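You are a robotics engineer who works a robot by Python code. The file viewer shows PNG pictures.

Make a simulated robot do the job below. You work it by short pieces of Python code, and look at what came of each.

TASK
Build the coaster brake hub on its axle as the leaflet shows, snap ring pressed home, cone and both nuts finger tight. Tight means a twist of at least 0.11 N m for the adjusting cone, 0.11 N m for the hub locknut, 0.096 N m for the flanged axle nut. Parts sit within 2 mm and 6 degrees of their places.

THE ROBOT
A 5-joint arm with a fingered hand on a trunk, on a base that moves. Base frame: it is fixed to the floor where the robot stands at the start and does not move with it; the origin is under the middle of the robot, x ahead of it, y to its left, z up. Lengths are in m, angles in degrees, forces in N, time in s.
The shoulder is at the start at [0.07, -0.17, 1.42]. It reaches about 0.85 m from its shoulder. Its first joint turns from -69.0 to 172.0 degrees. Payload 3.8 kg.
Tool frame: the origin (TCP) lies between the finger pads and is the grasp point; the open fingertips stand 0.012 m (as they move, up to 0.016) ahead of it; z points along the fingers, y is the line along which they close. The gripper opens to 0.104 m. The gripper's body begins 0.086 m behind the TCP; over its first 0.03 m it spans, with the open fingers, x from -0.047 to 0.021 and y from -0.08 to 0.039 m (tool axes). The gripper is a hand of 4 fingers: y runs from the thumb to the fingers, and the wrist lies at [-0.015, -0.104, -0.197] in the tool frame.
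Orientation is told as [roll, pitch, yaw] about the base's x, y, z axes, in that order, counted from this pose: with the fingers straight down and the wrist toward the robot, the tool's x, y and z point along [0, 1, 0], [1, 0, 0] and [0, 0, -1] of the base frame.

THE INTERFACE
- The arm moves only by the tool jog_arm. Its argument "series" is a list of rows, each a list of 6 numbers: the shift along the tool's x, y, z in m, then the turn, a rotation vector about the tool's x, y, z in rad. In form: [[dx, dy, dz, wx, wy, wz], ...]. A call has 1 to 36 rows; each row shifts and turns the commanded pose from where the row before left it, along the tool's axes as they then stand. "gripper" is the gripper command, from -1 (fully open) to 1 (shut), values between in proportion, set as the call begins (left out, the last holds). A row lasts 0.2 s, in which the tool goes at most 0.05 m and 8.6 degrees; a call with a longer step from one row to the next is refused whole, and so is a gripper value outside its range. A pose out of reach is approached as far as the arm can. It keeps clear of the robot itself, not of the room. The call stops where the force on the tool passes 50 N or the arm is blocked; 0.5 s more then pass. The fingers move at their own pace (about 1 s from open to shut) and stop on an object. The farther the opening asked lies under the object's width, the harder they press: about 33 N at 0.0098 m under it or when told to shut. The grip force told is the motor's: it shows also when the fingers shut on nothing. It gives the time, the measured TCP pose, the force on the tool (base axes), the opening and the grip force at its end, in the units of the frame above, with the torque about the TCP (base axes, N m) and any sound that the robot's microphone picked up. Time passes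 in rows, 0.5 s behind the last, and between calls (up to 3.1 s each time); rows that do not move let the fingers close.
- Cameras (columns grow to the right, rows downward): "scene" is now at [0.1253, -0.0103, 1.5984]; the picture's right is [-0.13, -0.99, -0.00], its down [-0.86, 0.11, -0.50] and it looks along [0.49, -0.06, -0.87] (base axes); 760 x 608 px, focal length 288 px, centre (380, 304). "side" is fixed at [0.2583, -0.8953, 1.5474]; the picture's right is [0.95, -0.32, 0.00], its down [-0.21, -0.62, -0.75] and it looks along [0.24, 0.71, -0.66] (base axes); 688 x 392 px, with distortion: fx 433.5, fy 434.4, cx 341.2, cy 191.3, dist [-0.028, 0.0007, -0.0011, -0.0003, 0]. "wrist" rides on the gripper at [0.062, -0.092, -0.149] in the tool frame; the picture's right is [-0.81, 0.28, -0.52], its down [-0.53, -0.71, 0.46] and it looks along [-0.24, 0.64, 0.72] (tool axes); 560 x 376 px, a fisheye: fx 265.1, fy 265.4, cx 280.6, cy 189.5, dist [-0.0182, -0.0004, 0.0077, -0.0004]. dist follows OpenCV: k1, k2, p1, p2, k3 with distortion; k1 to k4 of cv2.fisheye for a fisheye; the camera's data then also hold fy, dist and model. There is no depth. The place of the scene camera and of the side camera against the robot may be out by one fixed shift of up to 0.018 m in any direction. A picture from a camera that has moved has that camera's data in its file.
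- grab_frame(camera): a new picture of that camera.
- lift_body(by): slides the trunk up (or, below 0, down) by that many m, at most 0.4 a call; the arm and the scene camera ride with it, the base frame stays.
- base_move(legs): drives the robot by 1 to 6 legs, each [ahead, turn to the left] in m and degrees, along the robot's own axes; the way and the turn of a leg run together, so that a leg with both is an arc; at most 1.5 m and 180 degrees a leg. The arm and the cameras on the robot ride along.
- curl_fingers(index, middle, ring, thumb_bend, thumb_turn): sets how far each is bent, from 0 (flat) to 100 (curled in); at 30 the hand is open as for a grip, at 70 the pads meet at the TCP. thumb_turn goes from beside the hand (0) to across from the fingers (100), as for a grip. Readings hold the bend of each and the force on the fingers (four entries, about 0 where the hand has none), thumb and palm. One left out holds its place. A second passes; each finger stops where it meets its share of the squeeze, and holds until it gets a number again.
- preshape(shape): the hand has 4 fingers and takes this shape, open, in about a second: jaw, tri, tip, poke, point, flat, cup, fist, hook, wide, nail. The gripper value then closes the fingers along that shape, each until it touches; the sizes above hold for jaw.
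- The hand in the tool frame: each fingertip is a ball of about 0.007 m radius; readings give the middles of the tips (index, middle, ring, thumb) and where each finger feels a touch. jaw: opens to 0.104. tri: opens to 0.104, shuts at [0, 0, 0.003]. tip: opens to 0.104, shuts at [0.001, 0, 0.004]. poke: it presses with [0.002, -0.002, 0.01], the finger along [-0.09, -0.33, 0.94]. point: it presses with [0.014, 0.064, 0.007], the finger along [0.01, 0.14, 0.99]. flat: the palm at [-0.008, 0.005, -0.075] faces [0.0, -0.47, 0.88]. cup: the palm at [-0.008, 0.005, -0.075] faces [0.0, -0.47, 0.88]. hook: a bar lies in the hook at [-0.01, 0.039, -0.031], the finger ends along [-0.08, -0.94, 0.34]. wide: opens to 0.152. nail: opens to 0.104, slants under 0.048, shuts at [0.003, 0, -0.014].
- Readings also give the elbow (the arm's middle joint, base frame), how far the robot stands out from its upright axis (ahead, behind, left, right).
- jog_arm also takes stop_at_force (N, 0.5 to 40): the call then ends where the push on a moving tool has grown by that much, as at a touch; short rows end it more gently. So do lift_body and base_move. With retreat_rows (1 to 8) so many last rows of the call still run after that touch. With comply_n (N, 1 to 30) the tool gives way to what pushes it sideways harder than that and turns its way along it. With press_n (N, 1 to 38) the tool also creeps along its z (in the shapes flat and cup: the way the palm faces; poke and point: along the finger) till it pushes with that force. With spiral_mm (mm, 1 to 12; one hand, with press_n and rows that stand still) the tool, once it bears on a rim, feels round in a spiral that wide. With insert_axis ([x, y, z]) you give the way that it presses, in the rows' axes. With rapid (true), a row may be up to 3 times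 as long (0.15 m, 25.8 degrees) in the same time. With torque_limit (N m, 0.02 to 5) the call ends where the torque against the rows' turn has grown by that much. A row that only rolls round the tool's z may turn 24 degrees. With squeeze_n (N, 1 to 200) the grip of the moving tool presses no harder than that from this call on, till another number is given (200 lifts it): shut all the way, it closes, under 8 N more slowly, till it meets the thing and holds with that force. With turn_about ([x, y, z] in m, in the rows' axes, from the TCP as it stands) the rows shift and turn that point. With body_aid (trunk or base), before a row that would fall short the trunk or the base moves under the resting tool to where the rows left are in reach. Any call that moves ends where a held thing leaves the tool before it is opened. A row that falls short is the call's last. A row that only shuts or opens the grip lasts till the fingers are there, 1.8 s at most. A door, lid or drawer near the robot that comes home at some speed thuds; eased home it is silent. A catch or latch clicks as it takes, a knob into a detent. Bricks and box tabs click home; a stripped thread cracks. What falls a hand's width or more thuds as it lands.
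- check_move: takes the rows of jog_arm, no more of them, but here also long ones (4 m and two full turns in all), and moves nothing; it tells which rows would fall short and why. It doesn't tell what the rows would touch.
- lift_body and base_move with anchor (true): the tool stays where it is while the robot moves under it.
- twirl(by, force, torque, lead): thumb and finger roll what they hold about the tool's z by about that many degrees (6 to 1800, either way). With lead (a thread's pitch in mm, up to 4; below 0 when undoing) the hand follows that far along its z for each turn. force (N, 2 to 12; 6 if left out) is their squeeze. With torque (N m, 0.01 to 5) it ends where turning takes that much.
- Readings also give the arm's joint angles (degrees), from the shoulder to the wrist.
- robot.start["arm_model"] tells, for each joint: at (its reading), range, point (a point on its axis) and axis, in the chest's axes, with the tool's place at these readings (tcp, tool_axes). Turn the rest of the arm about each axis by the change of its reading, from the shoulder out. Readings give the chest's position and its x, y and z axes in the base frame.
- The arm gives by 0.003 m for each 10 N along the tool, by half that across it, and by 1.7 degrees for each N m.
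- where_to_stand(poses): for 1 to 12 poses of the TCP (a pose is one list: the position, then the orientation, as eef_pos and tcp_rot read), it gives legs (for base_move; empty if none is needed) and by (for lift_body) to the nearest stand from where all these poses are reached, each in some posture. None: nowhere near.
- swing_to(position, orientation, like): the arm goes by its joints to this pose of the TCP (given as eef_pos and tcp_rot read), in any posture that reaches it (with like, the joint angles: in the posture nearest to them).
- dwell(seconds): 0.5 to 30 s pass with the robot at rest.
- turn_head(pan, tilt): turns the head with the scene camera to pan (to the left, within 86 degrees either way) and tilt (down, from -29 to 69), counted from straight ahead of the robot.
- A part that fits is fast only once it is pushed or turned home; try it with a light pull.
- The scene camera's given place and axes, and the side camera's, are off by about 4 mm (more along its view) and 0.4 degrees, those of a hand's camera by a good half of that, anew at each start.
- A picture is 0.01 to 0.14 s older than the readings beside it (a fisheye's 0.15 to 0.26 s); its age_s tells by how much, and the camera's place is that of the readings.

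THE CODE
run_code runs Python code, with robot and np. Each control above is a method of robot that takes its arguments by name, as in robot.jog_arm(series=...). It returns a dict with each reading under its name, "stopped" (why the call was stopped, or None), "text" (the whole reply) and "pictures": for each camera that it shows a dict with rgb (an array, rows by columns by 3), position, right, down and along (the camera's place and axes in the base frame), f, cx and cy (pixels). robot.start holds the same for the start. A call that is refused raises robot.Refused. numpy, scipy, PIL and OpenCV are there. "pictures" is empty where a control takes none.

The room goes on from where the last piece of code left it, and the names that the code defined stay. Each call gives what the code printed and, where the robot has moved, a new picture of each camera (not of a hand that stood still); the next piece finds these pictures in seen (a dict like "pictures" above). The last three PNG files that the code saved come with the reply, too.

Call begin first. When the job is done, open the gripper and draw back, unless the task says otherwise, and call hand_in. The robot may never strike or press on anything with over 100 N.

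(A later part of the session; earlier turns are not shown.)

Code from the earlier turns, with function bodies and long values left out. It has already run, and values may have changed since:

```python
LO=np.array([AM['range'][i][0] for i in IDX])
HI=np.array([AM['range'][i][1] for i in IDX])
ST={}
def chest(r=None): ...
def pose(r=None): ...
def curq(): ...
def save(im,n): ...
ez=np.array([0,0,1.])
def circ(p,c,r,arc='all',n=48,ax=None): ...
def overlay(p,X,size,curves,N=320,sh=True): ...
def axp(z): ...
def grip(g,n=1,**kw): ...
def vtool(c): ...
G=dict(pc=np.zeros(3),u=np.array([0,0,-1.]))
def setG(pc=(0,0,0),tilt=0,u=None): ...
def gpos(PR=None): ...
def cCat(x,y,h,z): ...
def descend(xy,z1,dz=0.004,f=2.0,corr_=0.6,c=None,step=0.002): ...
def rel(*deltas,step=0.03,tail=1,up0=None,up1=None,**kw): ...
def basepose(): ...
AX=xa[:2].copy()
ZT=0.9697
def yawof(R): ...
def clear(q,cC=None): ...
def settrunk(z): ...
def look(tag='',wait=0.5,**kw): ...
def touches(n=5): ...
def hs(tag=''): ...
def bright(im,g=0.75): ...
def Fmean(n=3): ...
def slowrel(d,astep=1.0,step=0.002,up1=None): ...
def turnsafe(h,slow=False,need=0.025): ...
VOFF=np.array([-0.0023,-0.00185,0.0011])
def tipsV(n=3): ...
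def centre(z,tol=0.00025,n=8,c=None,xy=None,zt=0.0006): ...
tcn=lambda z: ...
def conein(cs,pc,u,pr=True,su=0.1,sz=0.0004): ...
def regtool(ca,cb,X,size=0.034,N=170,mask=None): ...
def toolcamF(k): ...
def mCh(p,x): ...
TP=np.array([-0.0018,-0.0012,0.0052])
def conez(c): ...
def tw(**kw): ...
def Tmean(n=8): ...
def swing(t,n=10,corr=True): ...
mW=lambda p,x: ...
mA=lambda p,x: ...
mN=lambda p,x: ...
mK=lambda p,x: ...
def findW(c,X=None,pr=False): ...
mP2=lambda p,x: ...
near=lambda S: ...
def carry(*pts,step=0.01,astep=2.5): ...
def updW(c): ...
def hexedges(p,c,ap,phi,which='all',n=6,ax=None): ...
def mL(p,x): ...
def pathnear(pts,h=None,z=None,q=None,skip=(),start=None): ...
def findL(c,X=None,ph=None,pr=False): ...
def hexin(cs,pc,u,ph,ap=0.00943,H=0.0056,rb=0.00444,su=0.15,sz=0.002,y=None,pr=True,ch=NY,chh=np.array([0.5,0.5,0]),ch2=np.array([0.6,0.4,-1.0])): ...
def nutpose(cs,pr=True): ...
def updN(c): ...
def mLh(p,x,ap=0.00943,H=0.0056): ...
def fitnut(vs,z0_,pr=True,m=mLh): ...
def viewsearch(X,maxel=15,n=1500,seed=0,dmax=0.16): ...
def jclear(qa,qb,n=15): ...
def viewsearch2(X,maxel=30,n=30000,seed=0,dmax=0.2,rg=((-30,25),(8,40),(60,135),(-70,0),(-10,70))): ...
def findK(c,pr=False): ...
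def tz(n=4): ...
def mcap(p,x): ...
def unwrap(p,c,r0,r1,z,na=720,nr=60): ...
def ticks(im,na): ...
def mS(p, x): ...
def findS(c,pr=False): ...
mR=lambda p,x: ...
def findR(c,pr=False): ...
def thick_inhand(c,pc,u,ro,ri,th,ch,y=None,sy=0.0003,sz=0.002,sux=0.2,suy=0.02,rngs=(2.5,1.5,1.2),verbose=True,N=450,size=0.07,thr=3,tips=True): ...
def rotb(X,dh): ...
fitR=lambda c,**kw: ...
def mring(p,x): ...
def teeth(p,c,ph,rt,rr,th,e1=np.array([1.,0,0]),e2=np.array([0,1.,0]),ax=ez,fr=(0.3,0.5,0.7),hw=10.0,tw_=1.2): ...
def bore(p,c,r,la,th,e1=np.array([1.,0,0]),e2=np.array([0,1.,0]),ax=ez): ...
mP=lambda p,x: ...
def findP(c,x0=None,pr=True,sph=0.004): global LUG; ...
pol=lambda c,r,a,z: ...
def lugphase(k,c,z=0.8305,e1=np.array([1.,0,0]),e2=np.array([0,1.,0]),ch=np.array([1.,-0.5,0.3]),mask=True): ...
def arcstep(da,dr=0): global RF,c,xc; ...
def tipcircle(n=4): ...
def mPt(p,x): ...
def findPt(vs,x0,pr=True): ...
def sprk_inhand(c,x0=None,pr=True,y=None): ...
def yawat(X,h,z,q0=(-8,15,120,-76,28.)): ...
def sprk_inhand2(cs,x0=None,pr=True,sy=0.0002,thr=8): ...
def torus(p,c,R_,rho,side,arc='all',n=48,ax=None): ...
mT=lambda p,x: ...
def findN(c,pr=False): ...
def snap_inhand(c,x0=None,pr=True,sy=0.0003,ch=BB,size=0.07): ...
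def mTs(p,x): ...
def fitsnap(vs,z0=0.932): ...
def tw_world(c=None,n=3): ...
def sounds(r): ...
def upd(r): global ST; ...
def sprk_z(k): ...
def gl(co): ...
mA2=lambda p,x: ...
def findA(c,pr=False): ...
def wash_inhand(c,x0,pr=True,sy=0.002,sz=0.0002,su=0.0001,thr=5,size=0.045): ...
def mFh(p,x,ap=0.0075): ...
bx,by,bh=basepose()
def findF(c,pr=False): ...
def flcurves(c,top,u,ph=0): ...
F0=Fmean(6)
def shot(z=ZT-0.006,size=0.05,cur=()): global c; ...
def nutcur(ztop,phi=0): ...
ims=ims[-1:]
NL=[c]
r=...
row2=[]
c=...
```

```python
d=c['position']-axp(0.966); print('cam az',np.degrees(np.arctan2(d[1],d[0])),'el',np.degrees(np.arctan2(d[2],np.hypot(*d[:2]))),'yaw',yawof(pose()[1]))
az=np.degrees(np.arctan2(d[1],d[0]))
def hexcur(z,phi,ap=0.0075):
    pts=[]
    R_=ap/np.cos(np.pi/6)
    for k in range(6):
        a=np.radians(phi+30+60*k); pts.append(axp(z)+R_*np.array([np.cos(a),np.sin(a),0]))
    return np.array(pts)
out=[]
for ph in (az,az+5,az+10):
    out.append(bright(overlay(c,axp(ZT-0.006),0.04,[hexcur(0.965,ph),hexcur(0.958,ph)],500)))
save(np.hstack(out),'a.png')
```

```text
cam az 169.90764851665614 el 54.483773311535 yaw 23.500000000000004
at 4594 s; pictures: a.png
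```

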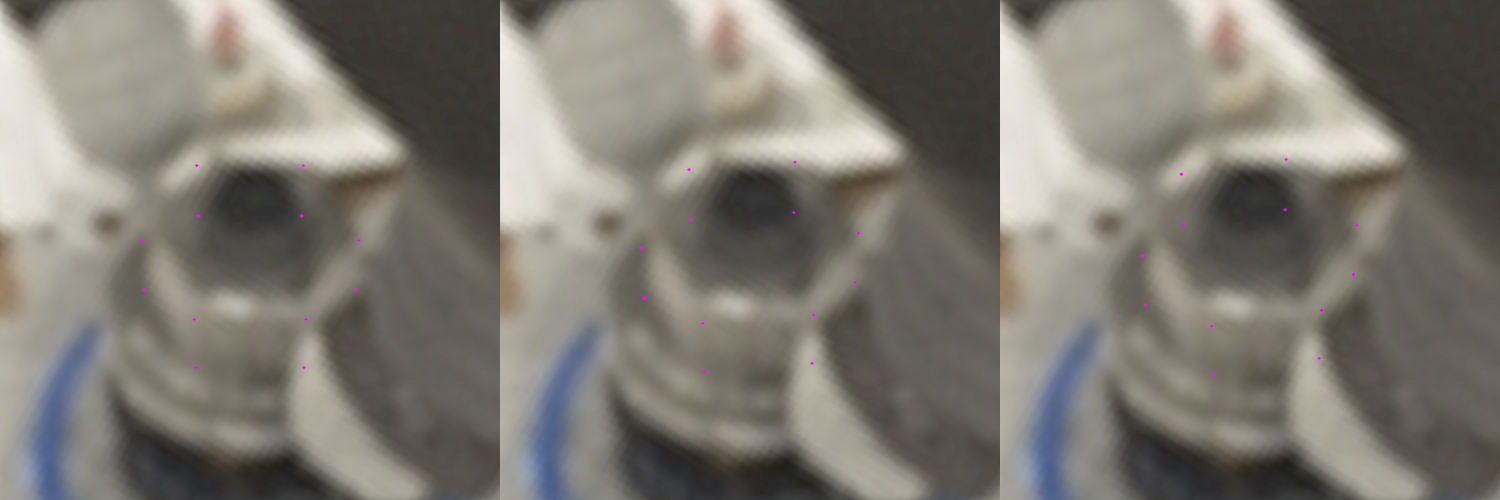

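```python
print(bx,by,basepose(),chest())
Gsave=dict(G); setG(TP,0)
bx,by=basepose()[:2]
for h in (15,20,25,30,35,40,47,55,60,65,70,75,80):
    print(h,[yawat(axp(0.9635),h,z) for z in (1.38,1.44,1.48)])
G.update(Gsave)
```

```text
0.0446 -0.2636 (np.float64(0.0453), np.float64(-0.2634), np.float64(47.22486527610825)) (array([ 0.0453, -0.2634,  1.4374]), array([[ 0.6791, -0.734 ,  0.0001],
       [ 0.734 ,  0.6791, -0.0001],
       [ 0.    ,  0.0002,  1.    ]]))
15 [(np.float64(46.05), array([  8., -20., 109., -85., -34.]), np.float64(0.0), np.float64(3.3)), (np.float64(42.31), array([  4., -18., 101., -73., -31.]), np.float64(0.0), np.float64(3.4)), (np.float64(39.99), array([  3., -17.,  94., -64., -29.]), np.float64(0.0), np.float64(3.6))]
20 [(np.float64(41.67), array([  6., -15., 113., -85., -25.]), np.float64(0.0), np.float64(3.1)), (np.float64(39.02), array([  3., -13., 104., -72., -23.]), np.float64(0.0), np.float64(3.2)), (np.float64(37.41), array([  2., -12.,  98., -64., -21.]), np.float64(0.0), np.float64(3.4))]
25 [(np.float64(37.63), array([  4.,  -9., 116., -85., -15.]), np.float64(0.0), np.float64(3.0)), (np.float64(36.05), array([  1.,  -8., 108., -72., -14.]), np.float64(0.0), np.float64(3.1)), (np.float64(35.1), array([ -0.,  -8., 101., -64., -13.]), np.float64(0.0), np.float64(3.3))]
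30 [(np.float64(33.8), array([  2.,  -3., 120., -85.,  -5.]), np.float64(0.0), np.float64(3.0)), (np.float64(33.31), array([ -1.,  -3., 111., -72.,  -4.]), np.float64(0.0), np.float64(3.0)), (np.float64(33.02), array([ -2.,  -2., 104., -64.,  -4.]), np.float64(0.0), np.float64(3.2))]
35 [(np.float64(30.06), array([ -0.,   4., 122., -85.,   6.]), np.float64(0.0), np.float64(3.2)), (np.float64(30.73), array([ -4.,   3., 113., -73.,   6.]), np.float64(0.0), np.float64(3.0)), (np.float64(31.13), array([ -5.,   3., 106., -64.,   5.]), np.float64(0.0), np.float64(3.1))]
40 [(np.float64(26.27), array([ -3.,  11., 125., -86.,  18.]), np.float64(0.0), np.float64(3.5)), (np.float64(28.27), array([ -7.,  10., 116., -73.,  16.]), np.float64(0.0), np.float64(3.2)), (np.float64(29.41), array([ -8.,   9., 109., -64.,  15.]), np.float64(0.0), np.float64(3.2))]
47 [(np.float64(20.5), array([ -9.,  21., 128., -87.,  36.]), np.float64(0.0), np.float64(3.9)), (np.float64(24.91), array([-12.,  19., 119., -73.,  32.]), np.float64(0.0), np.float64(3.6)), (np.float64(27.35), array([-13.,  17., 112., -64.,  29.]), np.float64(0.0), np.float64(3.5))]
55 [(np.float64(11.82), array([-15.,  32., 131., -91.,  59.]), np.float64(0.0), np.float64(4.7)), (np.float64(21.06), array([-20.,  30., 121., -74.,  51.]), np.float64(0.0), np.float64(4.3)), (np.float64(25.78), array([-21.,  28., 114., -63.,  46.]), np.float64(0.0), np.float64(4.0))]
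60 [(np.float64(2.74), array([-19.,  38., 132., -97.,  75.]), np.float64(0.0), np.float64(6.2)), (np.float64(18.47), array([-26.,  37., 123., -74.,  65.]), np.float64(0.0), np.float64(5.2)), (np.float64(25.82), array([-27.,  35., 115., -62.,  57.]), np.float64(0.0), np.float64(4.5))]
65 [(np.float64(-18.2), array([ -18.,   39.,  130., -112.,   95.]), np.float64(0.0), np.float64(13.1)), (np.float64(15.12), array([-32.,  44., 124., -75.,  80.]), np.float64(0.0), np.float64(8.4)), (np.float64(28.57), array([-34.,  43., 116., -58.,  69.]), np.float64(0.0), np.float64(5.5))]
70 [(np.float64(-22.54), array([ -22.,   42.,  130., -115.,  107.]), np.float64(0.0128), np.float64(42.1)), (np.float64(-2.27), array([-33.,  45., 124., -88.,  99.]), np.float64(0.0), np.float64(38.0)), (np.float64(62.2), array([-51.,  63., 110., -26.,  69.]), np.float64(0.0), np.float64(29.8))]
75 [(np.float64(14.06), array([-66.,  88., 135., -80., 142.]), np.float64(0.0177), np.float64(2712.3)), (np.float64(14.73), array([-51.,  63., 125., -71., 112.]), np.float64(0.0), np.float64(12.1)), (np.float64(-20.29), array([-30.,  40., 115., -94., 113.]), np.float64(0.0), np.float64(16.2))]
80 [(np.float64(7.8), array([-66.,  81., 135., -87., 144.]), np.float64(0.0266), np.float64(62.3)), (np.float64(11.56), array([-62.,  72., 125., -71., 132.]), np.float64(0.0), np.float64(15.2)), (np.float64(-0.78), array([-46.,  51., 118., -78., 117.]), np.float64(0.0), np.float64(9.3))]
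at 4594 s; pictures: none, as the robot has not moved
```

```python
print(LO,HI)
Gsave=dict(G)
for h,z in ((15,1.38),(18,1.38),(20,1.38),(20,1.36),(22,1.34),(25,1.34),(47.2,1.4374)):
    out=[]
    for t in (-3,0,4,8,12):
        setG(TP,t); y=yawat(axp(0.9635),h,z); out.append((t,float(y[0]),float(y[3])))
    setG(TP,0); q=yawat(axp(0.9635),h,z)[1]
    print(h,z,out,q,{k:round(float(v),3) for k,v in clear(q,cCat(bx,by,h,z)).items()})
G.update(Gsave)
```

```text
[ -66.  -23.    2. -115. -172.] [170. 147. 144. 115. 172.]
15 1.38 [(-3, 50.78, 3.3), (0, 46.05, 3.3), (4, 39.43, 3.2), (8, 32.64, 3.2), (12, 25.87, 3.2)] [  8. -20. 109. -85. -34.] {'axle': 0.011, 'table': 0.139, 'left': 0.404, 'fork': 0.539, 'leaf': 0.164, 'wall': 0.263}
18 1.38 [(-3, 48.09, 3.2), (0, 43.37, 3.2), (4, 36.83, 3.2), (8, 30.18, 3.1), (12, 23.62, 3.1)] [  7. -17. 111. -85. -28.] {'axle': 0.011, 'table': 0.137, 'left': 0.403, 'fork': 0.549, 'leaf': 0.164, 'wall': 0.265}
20 1.38 [(-3, 46.38, 3.2), (0, 41.67, 3.1), (4, 35.17, 3.1), (8, 28.62, 3.1), (12, 22.19, 3.0)] [  6. -15. 113. -85. -25.] {'axle': 0.013, 'table': 0.137, 'left': 0.404, 'fork': 0.555, 'leaf': 0.166, 'wall': 0.267}
20 1.36 [(-3, 47.31, 3.2), (0, 42.56, 3.1), (4, 36.03, 3.1), (8, 29.43, 3.1), (12, 22.96, 3.0)] [  8. -15. 115. -89. -25.] {'axle': 0.011, 'table': 0.138, 'left': 0.406, 'fork': 0.555, 'leaf': 0.163, 'wall': 0.264}
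22 1.34 [(-3, 46.29, 3.1), (0, 41.52, 3.1), (4, 34.98, 3.1), (8, 28.44, 3.0), (12, 22.07, 3.0)] [  9. -13. 119. -93. -21.] {'axle': 0.012, 'table': 0.138, 'left': 0.407, 'fork': 0.561, 'leaf': 0.164, 'wall': 0.265}
25 1.34 [(-3, 43.48, 3.1), (0, 38.71, 3.1), (4, 32.24, 3.0), (8, 25.83, 3.0), (12, 19.66, 3.0)] [  8.  -9. 121. -93. -15.] {'axle': 0.012, 'table': 0.138, 'left': 0.412, 'fork': 0.576, 'leaf': 0.163, 'wall': 0.264}
47.2 1.4374 [(-3, 29.29, 3.6), (0, 24.64, 3.7), (4, 18.89, 3.7), (8, 13.81, 3.7), (12, 9.49, 3.7)] [-12.  19. 119. -74.  32.] {'axle': 0.012, 'table': 0.137, 'left': 0.408, 'fork': 0.559, 'leaf': 0.16, 'wall': 0.266}
at 4594 s; pictures: none, as the robot has not moved
```

```python
grip(0.35,4,squeeze_n=8); hs()
setG(TP,0)
r=rel((0,0,0.012),step=0.003); print(ST['ft_force'],r['stopped'])
r=carry(axp(1.005),step=0.008); print(ST['ft_force'],r['stopped'])
pathnear([(0.51,-0.21,1.0),(0.51,-0.22,0.96),(0.51,-0.225,0.945)])
```

```text
open 0.0334 ff 0.1 0.1 touch [None, None] q [-12.  20. 119. -74.  34.]
[-0.3, -0.8, 0.1] None
[0.2, 0.6, -0.4] None
[ 0.51 -0.21  1.  ] q [-21.  30. 131. -82.  52.] yaw 13 cond 4.6 err 0.0 {}
[ 0.51 -0.22  0.96] q [-25.  30. 125. -71.  50.] yaw 17 cond 4.6 err 0.0 {}
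[ 0.51  -0.225  0.945] q [-26.  30. 122. -67.  49.] yaw 19 cond 4.4 err 0.0 {}
at 4597 s; pictures: scene, wrist, side
```

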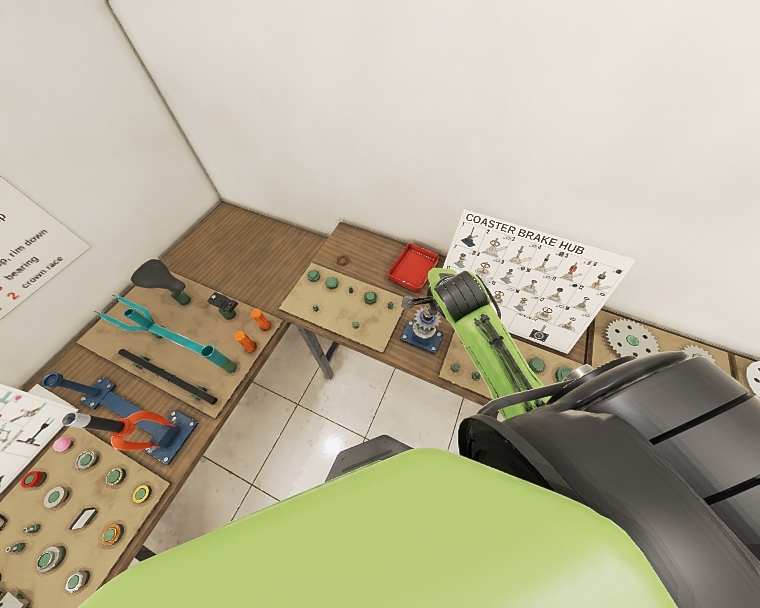

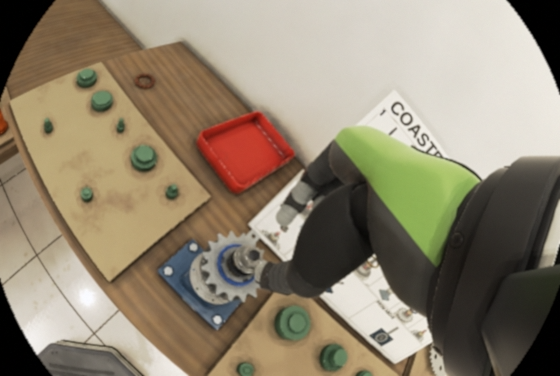

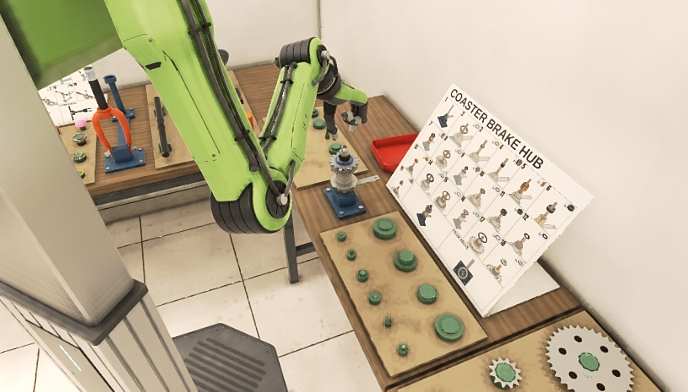

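```python
VN=[]
for X in ((0.51,-0.21,1.0),(0.51,-0.225,0.945),(0.535,-0.235,0.92)):
    if X[2]<0.93: pathnear([X])
    r=carry(X,step=0.012); 
    if r['stopped']: print(r['stopped']); break
    VN.append(look())
ims=[];ims2=[]
for k in VN:
    c=k
    ims.append(bright(overlay(k,axp(0.957),0.045,[],500)))
    ims2.append(bright(overlay(k,axp(0.957),0.045,[hexcur(0.9655,49),circ(k,axp(0.955),0.0103,(-90,90),30)[0],circ(k,axp(0.952),0.01225,(-90,90),30)[0],circ(k,axp(ZT),0.004,'all',12)[0]],500)))
save(np.vstack([np.hstack(ims),np.hstack(ims2)]),'a.png')
```

```text
loc n=48+0 med=0.38 w=[-0.5  1.1 -1.3  3.1 -0.2  0.4] sdTCP=[0.19 0.19 0.2 ]
 loc n=61+10 med=0.41 w=[-0.2  0.6  1.2  1.5  0.7  0.1] sdTCP=[0.1  0.11 0.18]
[ 0.535 -0.235  0.92 ] q [-24.  31. 115. -62.  52.] yaw 16 cond 4.3 err 0.0 {}
 loc n=91+19 med=0.41 w=[-0.5  0.2 -0.   0.8  2.2  0.3] sdTCP=[0.08 0.07 0.13]
at 4603 s; pictures: scene, wrist, side, a.png
```

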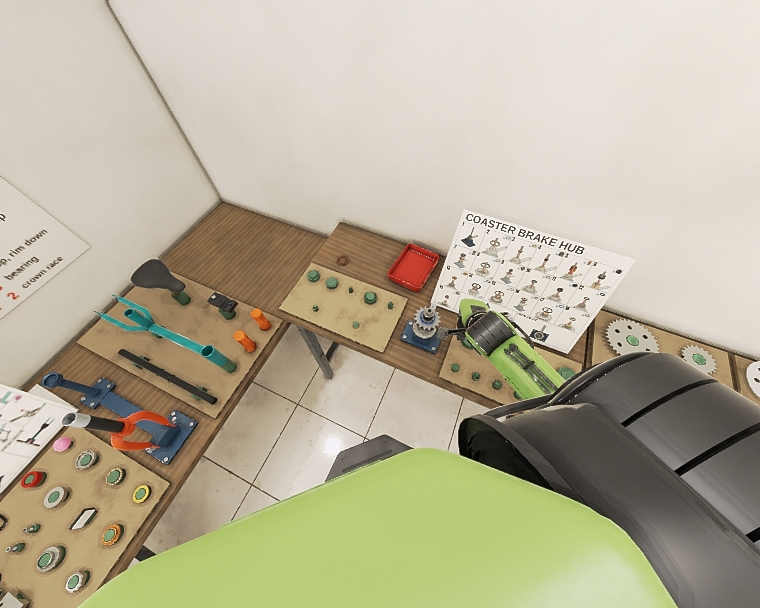

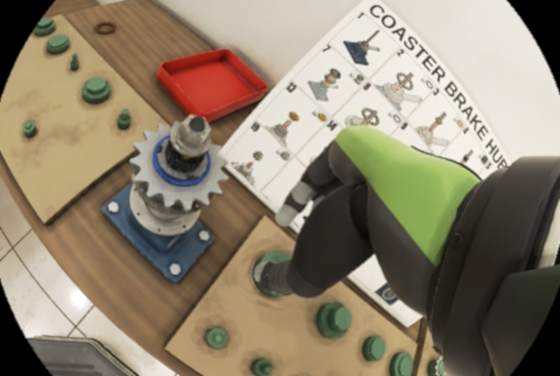

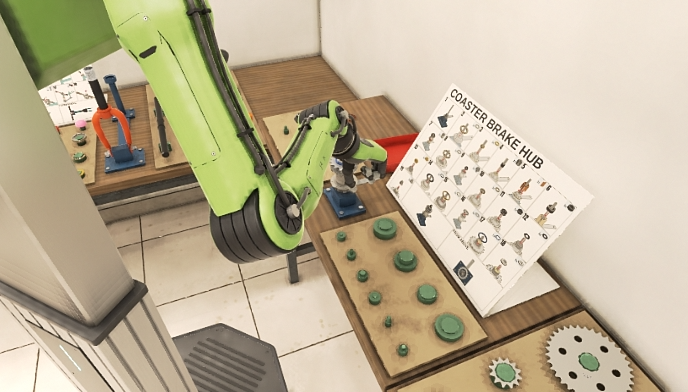

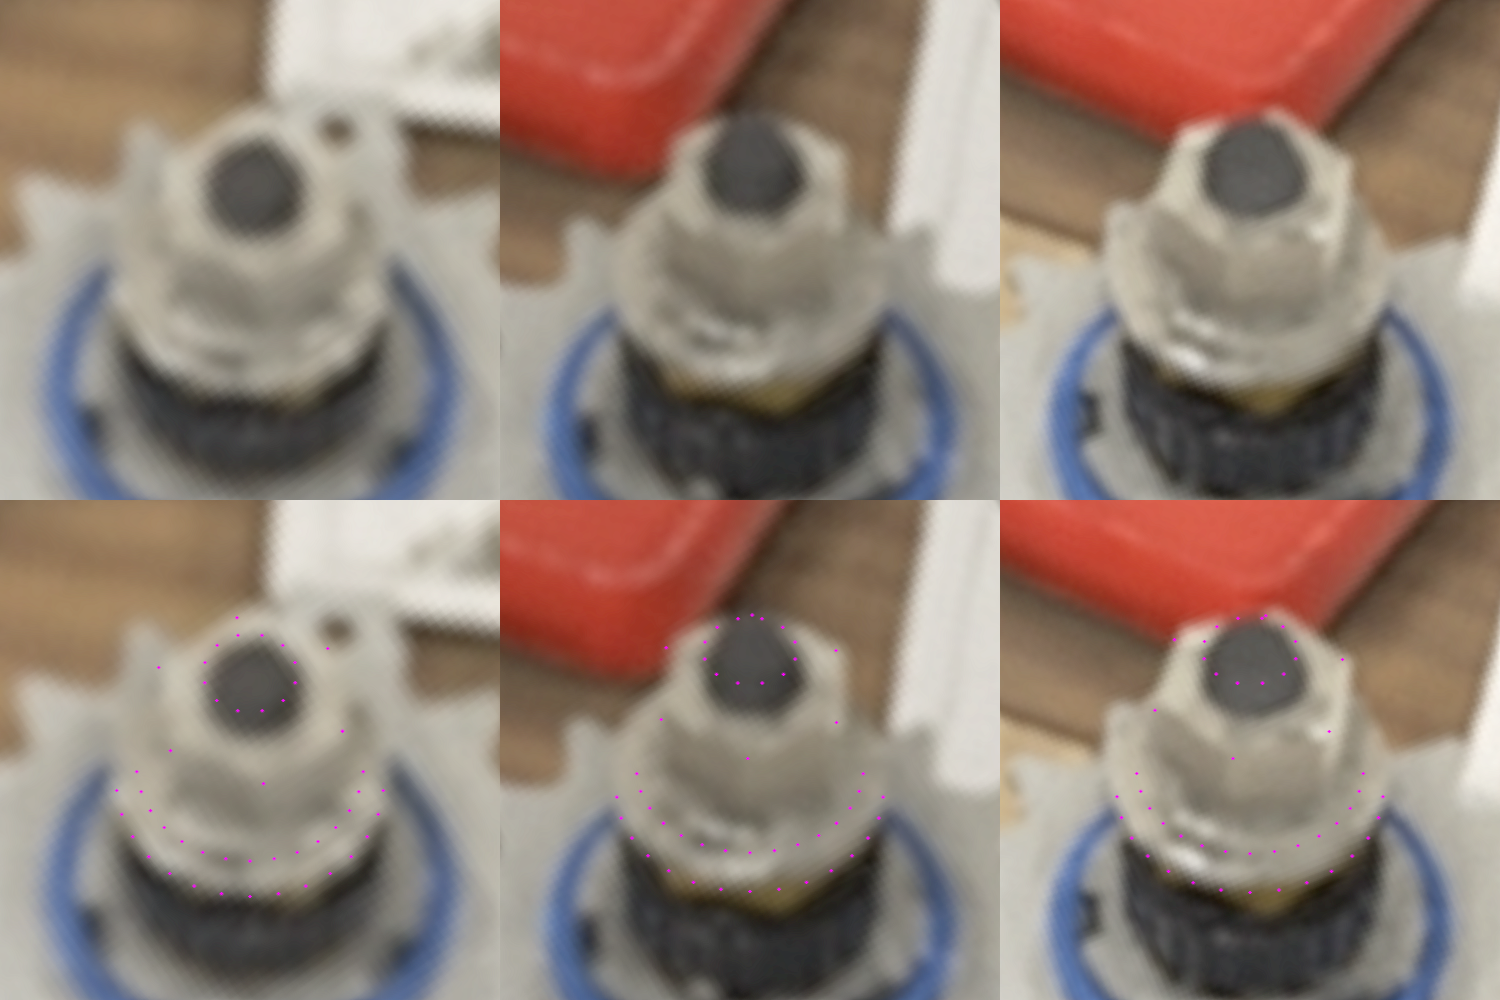

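```python
r=carry((0.51,-0.225,0.96),(0.50,-0.20,1.02),(0.47,-0.14,1.07),step=0.015); print(r['stopped'],gpos())
turnsafe(19); print(basepose(),gpos()[0])
settrunk(1.38); print(chest()[0],gpos()[0])
pathnear([(0.51,-0.22,1.015),axp(1.0),axp(0.975)])
```

```text
None (array([ 0.4699, -0.1387,  1.0694]), array([0.0015, 0.0008, 1.    ]))
turn clear 0.114
(np.float64(0.0455), np.float64(-0.2631), np.float64(19.330065918036876)) [ 0.4784 -0.3527  1.0693]
[ 0.045  -0.2624  1.3785] [ 0.4791 -0.3526  1.0129]
[ 0.51  -0.22   1.015] q [  5.  -7. 129. -97. -12.] yaw 30 cond 4.4 err 0.0 {}
[ 0.523 -0.148  1.   ] q [ 10. -16. 117. -93. -26.] yaw 44 cond 3.4 err 0.0 {}
[ 0.523 -0.148  0.975] q [  7. -15. 114. -88. -26.] yaw 43 cond 3.1 err 0.0 {}
at 4610 s; pictures: scene, wrist, side
```

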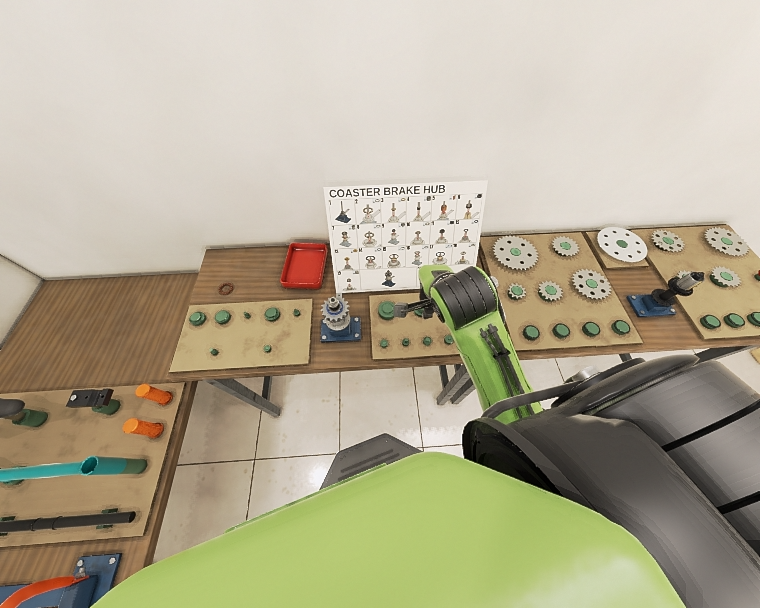

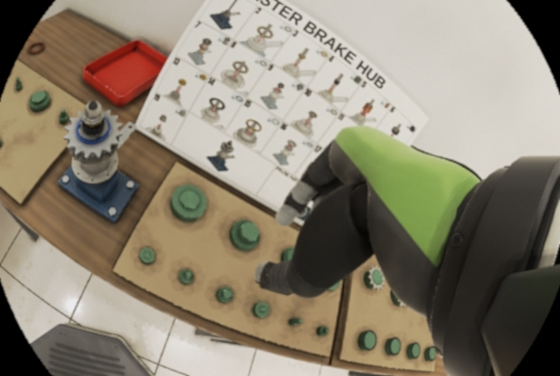

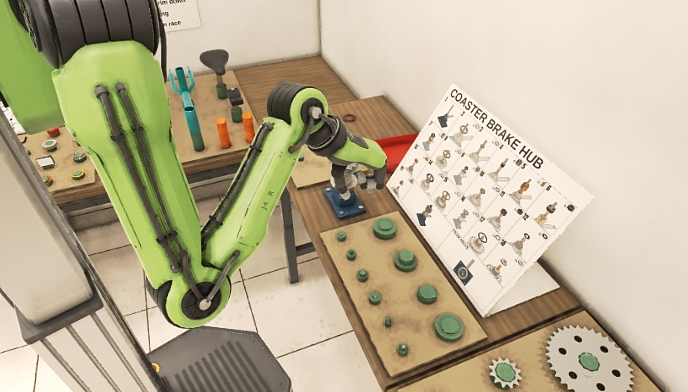

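```python
setG((-0.002,-0.002,0.0052),0)
r=carry((0.51,-0.22,1.015),axp(1.0),step=0.012); print(r['stopped'])
grip(0.45,3); 
c=centre(0.985,tol=0.0005,n=3)
c=descend(AX,0.9645,dz=0.006,f=2.0,c=c)
c=centre(0.9631,tol=0.0004,c=c,n=5,zt=0.0004)
F0=Fmean(4)
save(shot(),'a.png'); print(yawof(pose()[1]))
```

```text
EXTRA 4614.0 {'out of reach, approached as far as the arm can': "row 17 (row 17: the arm would meet the robot's body; short by 0.004 m and 1.0 degrees)"}
STOPPED None row 17 (row 17: the arm would meet the robot's body; short by 0.004 m and 1.0 degrees)
time:4614.0 | stopped:None | eef_pos:[0.5114, -0.1994, 1.0155] | tcp_rot:[0.0, 0.1, 33.6] | ft_force:[-0.6, -0.1, 0.9] | ft_torque:[0.01, -0.05, -0.01] | opening:0.0335 | grip_force:0.1
Traceback (most recent call last):
  File "code526", line 3, in <module>
    r=carry((0.51,-0.22,1.015),axp(1.0),step=0.012); print(r['stopped'])
  File "code363", line 6, in carry
    return run(grows(ds,step,um,None,astep)+[[0]*6])
  File "code29", line 32, in run
    if not soft: brief(r); raise Halt()
                           ^^^^^^^^^^^^
Halt
at 4614 s; pictures: scene, wrist, side
```

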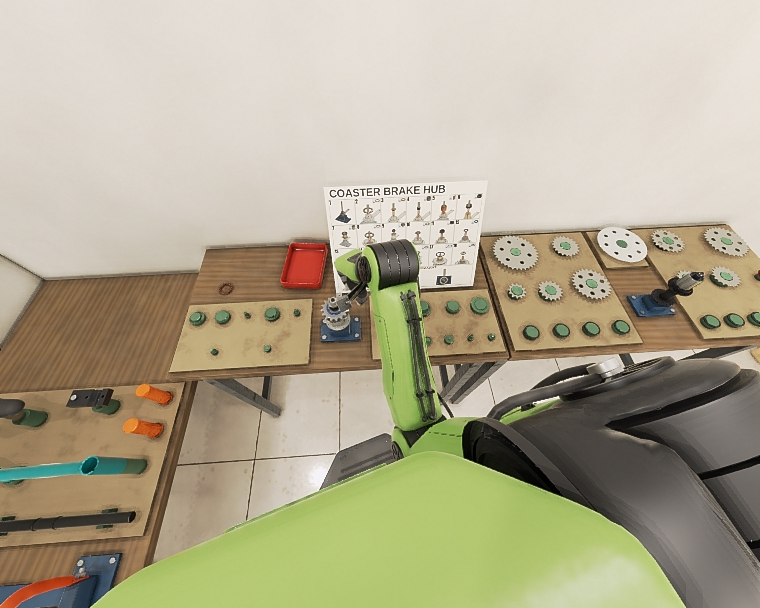

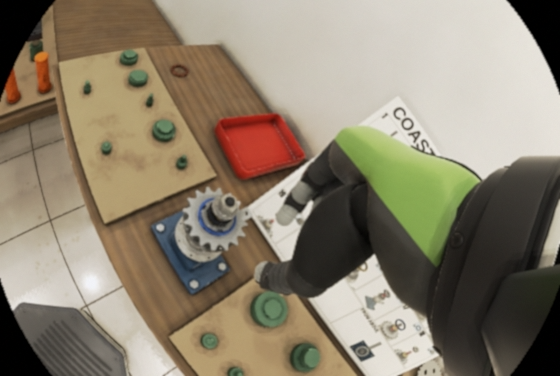

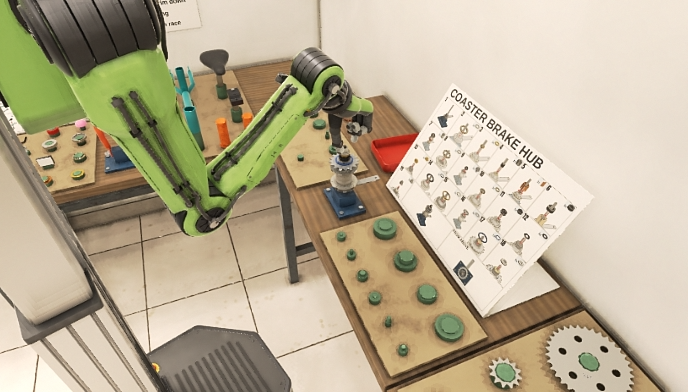

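```python
print(np.round(curq(),1))
bx,by=basepose()[:2]
Gsave=dict(G)
for h,z in ((28,1.38),(30,1.38),(33,1.38),(36,1.38),(30,1.42),(33,1.42)):
    out=[]
    for t in (-6,-4,0,4,8):
        setG(Gsave['pc'],t); y=yawat(axp(0.9635),h,z); out.append((t,float(y[0]),y[1][:2].tolist()))
    print(h,z,out)
G.update(Gsave)
bx0,by0=bx,by
for yy in (-0.33,-0.37,-0.40):
    by=yy
    for h in (42,48,54):
        print(yy,h,yawat(axp(0.9635),h,1.40))
bx,by=bx0,by0
print(ST['stands out'])
```

```text
[  5.7  -9.8 126.  -96.  -16.4]
28 1.38 [(-6, 44.46, [3.0, -6.0]), (-4, 41.4, [3.0, -6.0]), (0, 35.13, [3.0, -5.0]), (4, 28.79, [3.0, -4.0]), (8, 22.59, [2.0, -4.0])]
30 1.38 [(-6, 42.98, [2.0, -4.0]), (-4, 39.89, [2.0, -3.0]), (0, 33.61, [2.0, -3.0]), (4, 27.31, [2.0, -2.0]), (8, 21.2, [1.0, -1.0])]
33 1.38 [(-6, 40.78, [1.0, 0.0]), (-4, 37.65, [1.0, 0.0]), (0, 31.35, [1.0, 1.0]), (4, 25.12, [0.0, 2.0]), (8, 19.13, [-1.0, 3.0])]
36 1.38 [(-6, 38.58, [-1.0, 4.0]), (-4, 35.42, [-1.0, 4.0]), (0, 29.09, [-1.0, 5.0]), (4, 22.92, [-1.0, 6.0]), (8, 17.08, [-2.0, 7.0])]
30 1.42 [(-6, 42.53, [-0.0, -4.0]), (-4, 39.49, [-0.0, -3.0]), (0, 33.29, [-0.0, -2.0]), (4, 27.08, [-1.0, -2.0]), (8, 21.05, [-2.0, -1.0])]
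33 1.42 [(-6, 40.79, [-2.0, 0.0]), (-4, 37.71, [-2.0, 0.0]), (0, 31.5, [-2.0, 1.0]), (4, 25.35, [-2.0, 2.0]), (8, 19.45, [-3.0, 2.0])]
-0.33 42 (np.float64(36.35), array([  1.,   4., 116., -81.,   7.]), np.float64(0.0), np.float64(3.0))
-0.33 48 (np.float64(31.96), array([ -2.,  12., 119., -81.,  20.]), np.float64(0.0), np.float64(3.3))
-0.33 54 (np.float64(27.14), array([ -7.,  20., 122., -83.,  35.]), np.float64(0.0), np.float64(3.7))
-0.37 42 (np.float64(42.39), array([  6.,  -0., 111., -80.,  -0.]), np.float64(0.0), np.float64(3.0))
-0.37 48 (np.float64(37.91), array([  3.,   7., 114., -80.,  12.]), np.float64(0.0), np.float64(3.1))
-0.37 54 (np.float64(33.14), array([ -1.,  15., 117., -82.,  26.]), np.float64(0.0), np.float64(3.4))
-0.4 42 (np.float64(46.67), array([  9.,  -3., 106., -79.,  -5.]), np.float64(0.0), np.float64(3.1))
-0.4 48 (np.float64(42.14), array([  6.,   4., 110., -80.,   7.]), np.float64(0.0), np.float64(3.1))
-0.4 54 (np.float64(37.37), array([  3.,  12., 113., -81.,  20.]), np.float64(0.0), np.float64(3.2))
[0.509, 0.272, 0.309, 0.309]
at 4614 s; pictures: none, as the robot has not moved
```

```python
r=carry((0.51,-0.25,1.02),step=0.012)
settrunk(1.40); turnsafe(33); print(basepose(),gpos()[0],np.round(curq()))
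setG((-0.002,-0.002,0.0052),-5)
slowrel((0,0,0),astep=1.5,up1=ez)
pathnear([axp(1.0),axp(0.975)])
r=carry(axp(1.0),step=0.01); print(r['stopped'])
grip(0.45,3)
c=centre(0.987,tol=0.0005,n=3)
save(shot(),'a.png'); print(yawof(pose()[1]))
```

```text
turn clear 0.082
(np.float64(0.0448), np.float64(-0.2631), np.float64(32.927313061268464)) [ 0.4947 -0.144   1.041 ] [  4.  -2. 132. -98.  -4.]
[ 0.523 -0.148  1.   ] q [  2.   0. 123. -88.  -8.] yaw 39 cond 3.5 err 0.0 {}
[ 0.523 -0.148  0.975] q [  0.   0. 120. -83.  -8.] yaw 39 cond 3.2 err 0.0 {}
None
  centred in 3 err [-0.19 -0.17 -0.65] tilt [ 0.37 -0.08] F [0.3, 0.2, 0.0] ff 0.0 0.0
G [ 522.86 -147.4   987.7 ] off [0.24 0.11] tilt [ 0.38 -0.08] tips z [986.2 989.9] mid off [ 0.2 -0.8] F [ 0.2 -0.1 -0.2]
 open 0.0262 ff 0.1 0.1 touch [None, None] q [  2.   0. 121. -86.  -8.]
38.70000000000001
at 4631 s; pictures: scene, wrist, side, a.png
```

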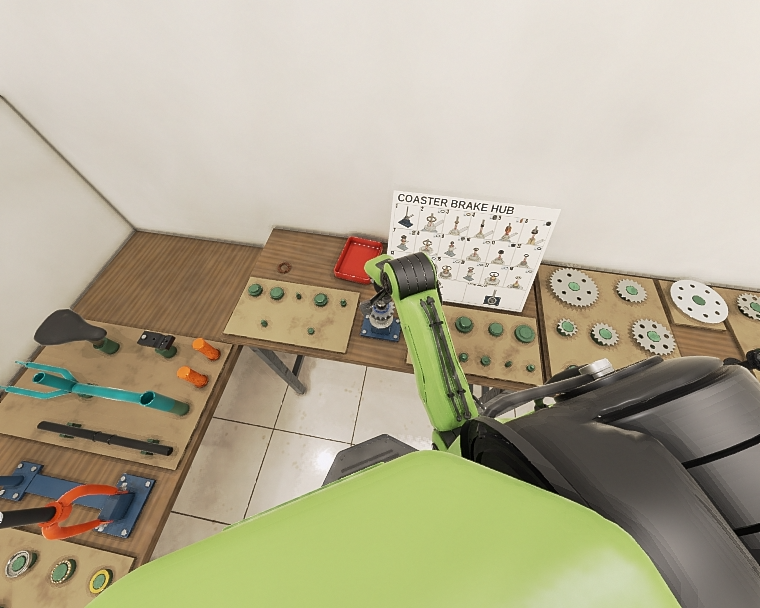

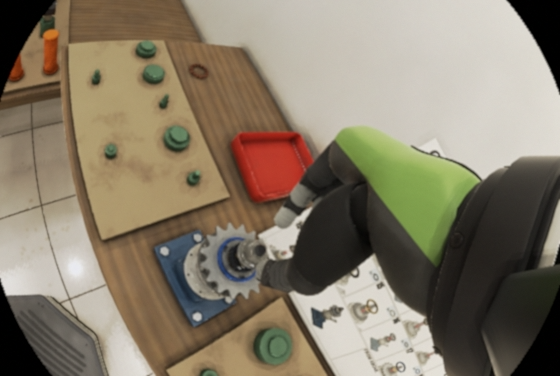

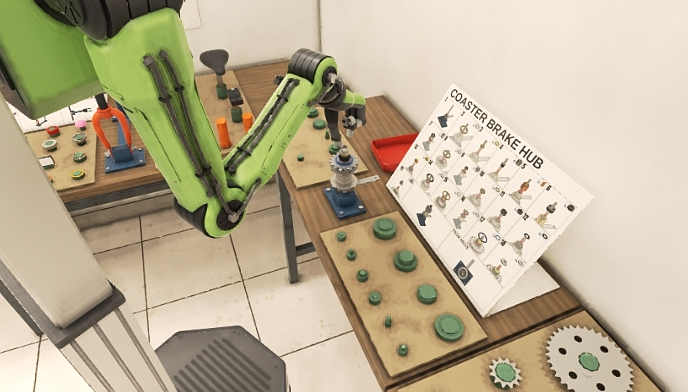

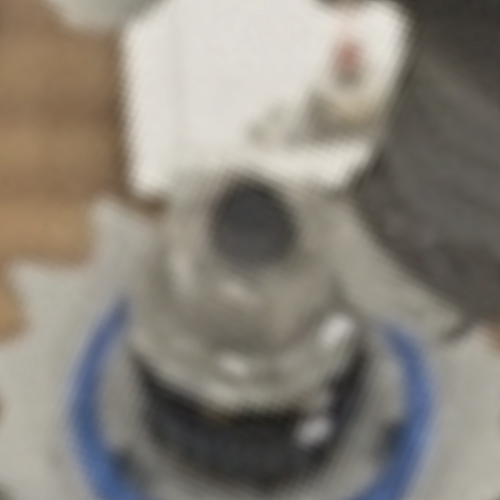

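```python
c=descend(AX,0.965,dz=0.006,f=2.0,c=c)
c=centre(0.9628,tol=0.0004,c=c,n=5,zt=0.0004)
save(shot(),'a.png'); print(yawof(pose()[1]))
T0,F0,sd=Tmean(20); print(T0,F0,sd)
```

```text
z 982.5 xy err [-0.06  0.14] F [0.7, 0.6, -0.5] ff [0.0, 0.0, 0.1, 0.1, 0.0, 0.0] open 0.0262
  z 975.8 xy err [-0.2  -0.13] F [1.1, -0.8, 0.0] ff [0.0, 0.0, 0.1, 0.0, 0.0, 0.0] open 0.0262
  z 970.7 xy err [0.35 0.47] F [-0.1, 0.1, -0.4] ff [0.1, 0.0, 0.0, 0.0, 0.1, 0.1] open 0.0262
  z 964.0 xy err [ 0.18 -0.06] F [-0.2, 0.0, 0.6] ff [0.0, 0.0, 0.0, 0.0, 0.0, 0.1] open 0.0262
  centred in 5 err [-0.34 -0.28  0.03] tilt [ 0.3  -0.02] F [0.0, 0.2, 0.0] ff 0.0 0.0
G [ 523.02 -147.23  963.  ] off [0.4  0.27] tilt [0.33 0.  ] tips z [961.5 965.2] mid off [ 0.4 -0.6] F [ 0.4 -0.  -0.2]
 open 0.0262 ff 0.0 0.0 touch [None, None] q [ -0.   0. 118. -80.  -8.]
38.9
[ 0.006  -0.0055 -0.0045] [ 0.0105  0.072  -0.099 ] [0.0208 0.0227 0.0231]
at 4656 s; pictures: scene, wrist, side, a.png
```

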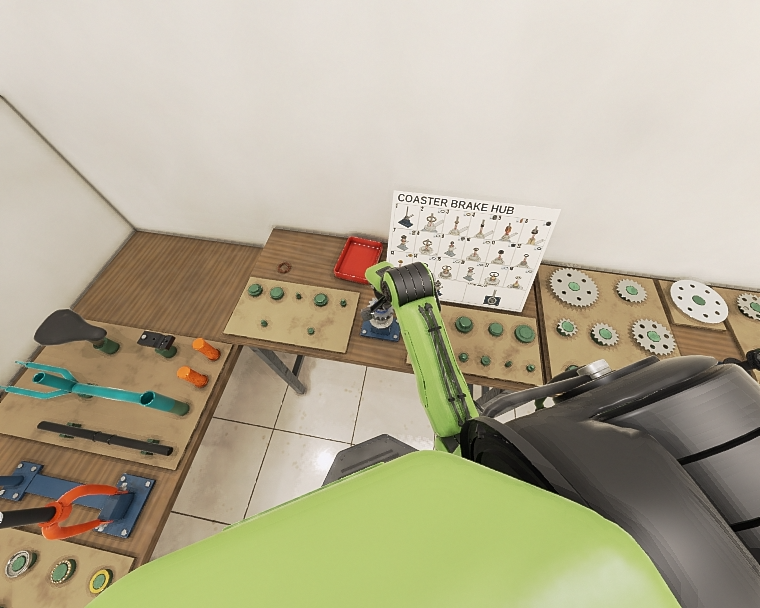

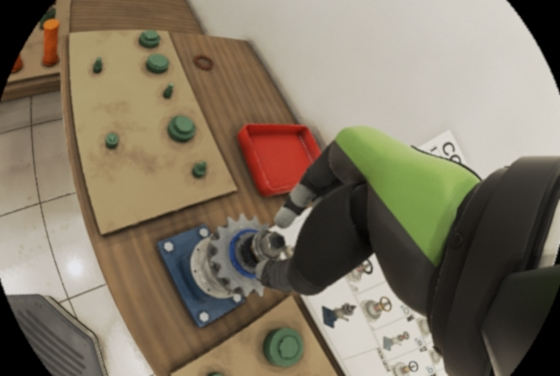

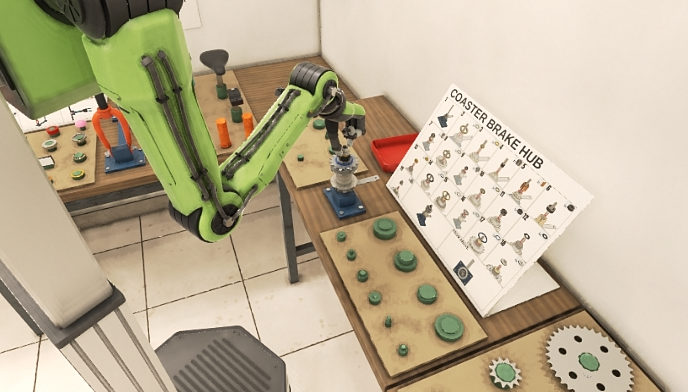

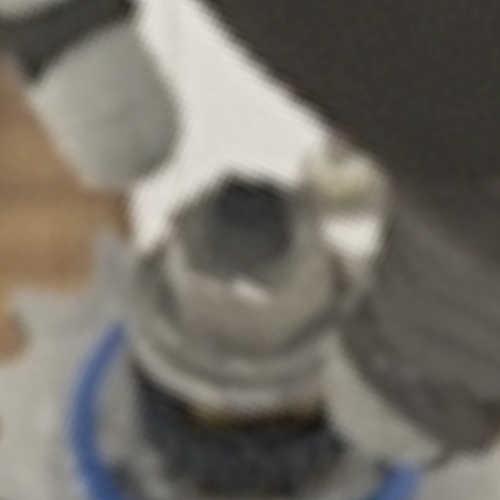

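```python
rel((-0.0002,-0.0001,-0.0004))
grip(1.0,8,squeeze_n=16); hs()
T,F,_=Tmean(10); print('T',np.round(T-T0,3),'F',np.round(F-F0,1))
a_,b_,_=touches(5); print(a_,b_)
im=shot(); Pv,Rv=vtool(c)
for t in (a_,b_):
    X=Pv+Rv@(t/1000+VOFF); print('touch world z',round(X[2]*1000,1),'r',round(np.hypot(*(X[:2]-AX))*1000,1),'az',round(np.degrees(np.arctan2(*(X[:2]-AX)[::-1])),1))
save(im,'a.png'); TI=[im]
```

```text
open 0.0086 ff 15.5 14.5 touch [[3.5, 7.0, 5.3], [0.9, -8.0, 3.4]] q [ -0.   1. 118. -80.  -7.]
T [ 0.019 -0.027  0.038] F [ 2.  -1.   0.3]
[0.4 6.8 3.5] [ 0.7 -8.1  2.6]
G [ 522.93 -146.94  962.61] off [0.31 0.57] tilt [ 0.31 -0.07] tips z [963.  963.4] mid off [-0.8  0.1] F [ 0.9  0.4 -0.2]
 open 0.0084 ff 16.2 15.1 touch [[0.0, 7.0, 3.1], [-0.7, -7.6, 2.9]] q [ -0.   0. 118. -80.  -8.]
touch world z 963.2 r 7.6 az 42.1
touch world z 964.1 r 7.4 az -146.9
at 4670 s; pictures: scene, wrist, side, a.png
```

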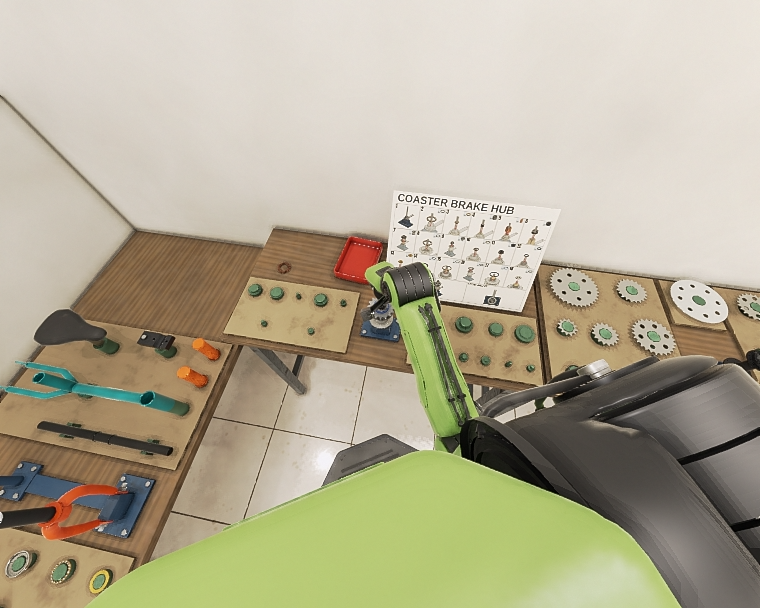

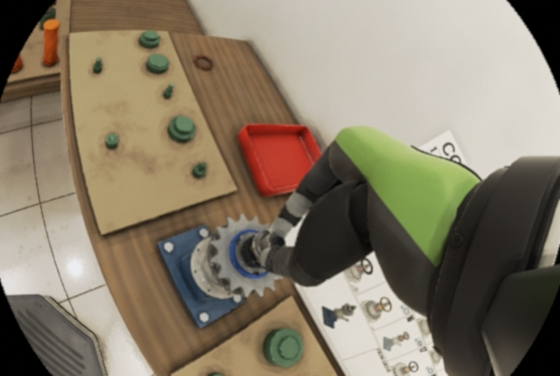

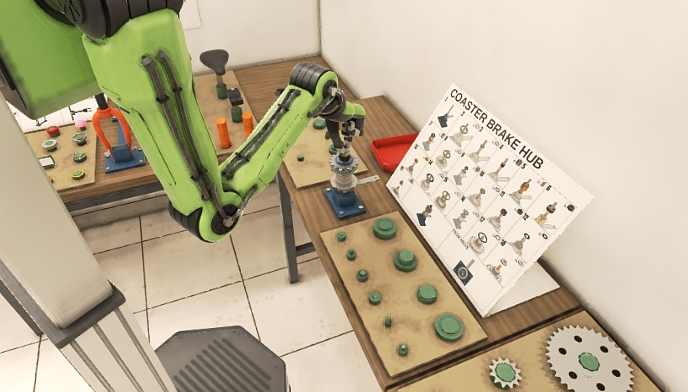

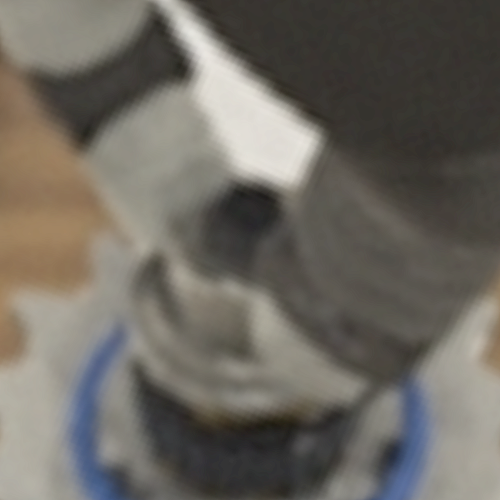

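```python
for t in (-3.5,-2,-0.5,1,2.5,4):
    tz=swing(t,12)
    if tz>0.125: break
TI.append(shot()); save(np.hstack(TI),'a.png')
```

```text
tilt -3.5 yaw 36.7 Tz 0.064 T [ 0.02  -0.015] F [3.9 1.3 0.1] ff 18.1 0.0 14.1 tips [[1.1, 10.6, 3.6], [0.1, -13.3, 3.4]] touch [[1.2, 7.5, 4.1], [0.3, -8.1, 3.5]]
tilt -2 yaw 34.2 Tz 0.080 T [0.016 0.002] F [0.7 1.1 0.3] ff 16.1 0.0 14.5 tips [[2.1, 9.4, 4.1], [1.2, -14.1, 2.7]] touch [[0.9, 6.4, 4.5], [1.3, -8.5, 2.7]]
tilt -0.5 yaw 31.7 Tz 0.085 T [ 0.007 -0.001] F [0.9 1.6 0. ] ff 16.7 0.1 14.8 tips [[1.1, 10.4, 3.8], [-0.2, -14.6, 3.0]] touch [[-0.4, 6.7, 3.8], [1.5, -9.6, 3.4]]
tilt 1 yaw 29.6 Tz 0.079 T [ 0.018 -0.011] F [1.9 2.1 0.4] ff 17.6 0.0 14.9 tips [[0.8, 9.4, 4.1], [-0.2, -14.6, 3.0]] touch [[-0.3, 6.3, 3.6], [1.1, -9.8, 2.3]]
tilt 2.5 yaw 27.1 Tz 0.106 T [ 0.015 -0.013] F [2.5 1.2 0.1] ff 17.6 0.0 14.9 tips [[1.0, 11.1, 3.6], [-0.2, -14.6, 3.0]] touch [[-0.7, 7.0, 3.7], [1.3, -8.7, 3.0]]
tilt 4 yaw 25.3 Tz 0.130 T [-0.003 -0.007] F [1.5 0.1 0.5] ff 17.5 0.0 15.8 tips [[0.9, 10.1, 4.4], [0.6, -14.4, 3.0]] touch [[-0.2, 5.8, 3.6], [2.0, -8.7, 3.0]]
G [ 523.86 -146.92  962.9 ] off [1.24 0.58] tilt [ 0.06 -0.  ] tips z [962.6 963.9] mid off [-0.2 -0.2] F [1.  0.5 0.3]
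 open 0.0087 ff 17.4 16.1 touch [[-0.6, 7.0, 3.4], [1.5, -8.2, 3.0]] q [ -1.   2. 118. -80.  10.]
at 4726 s; pictures: scene, wrist, side, a.png
```

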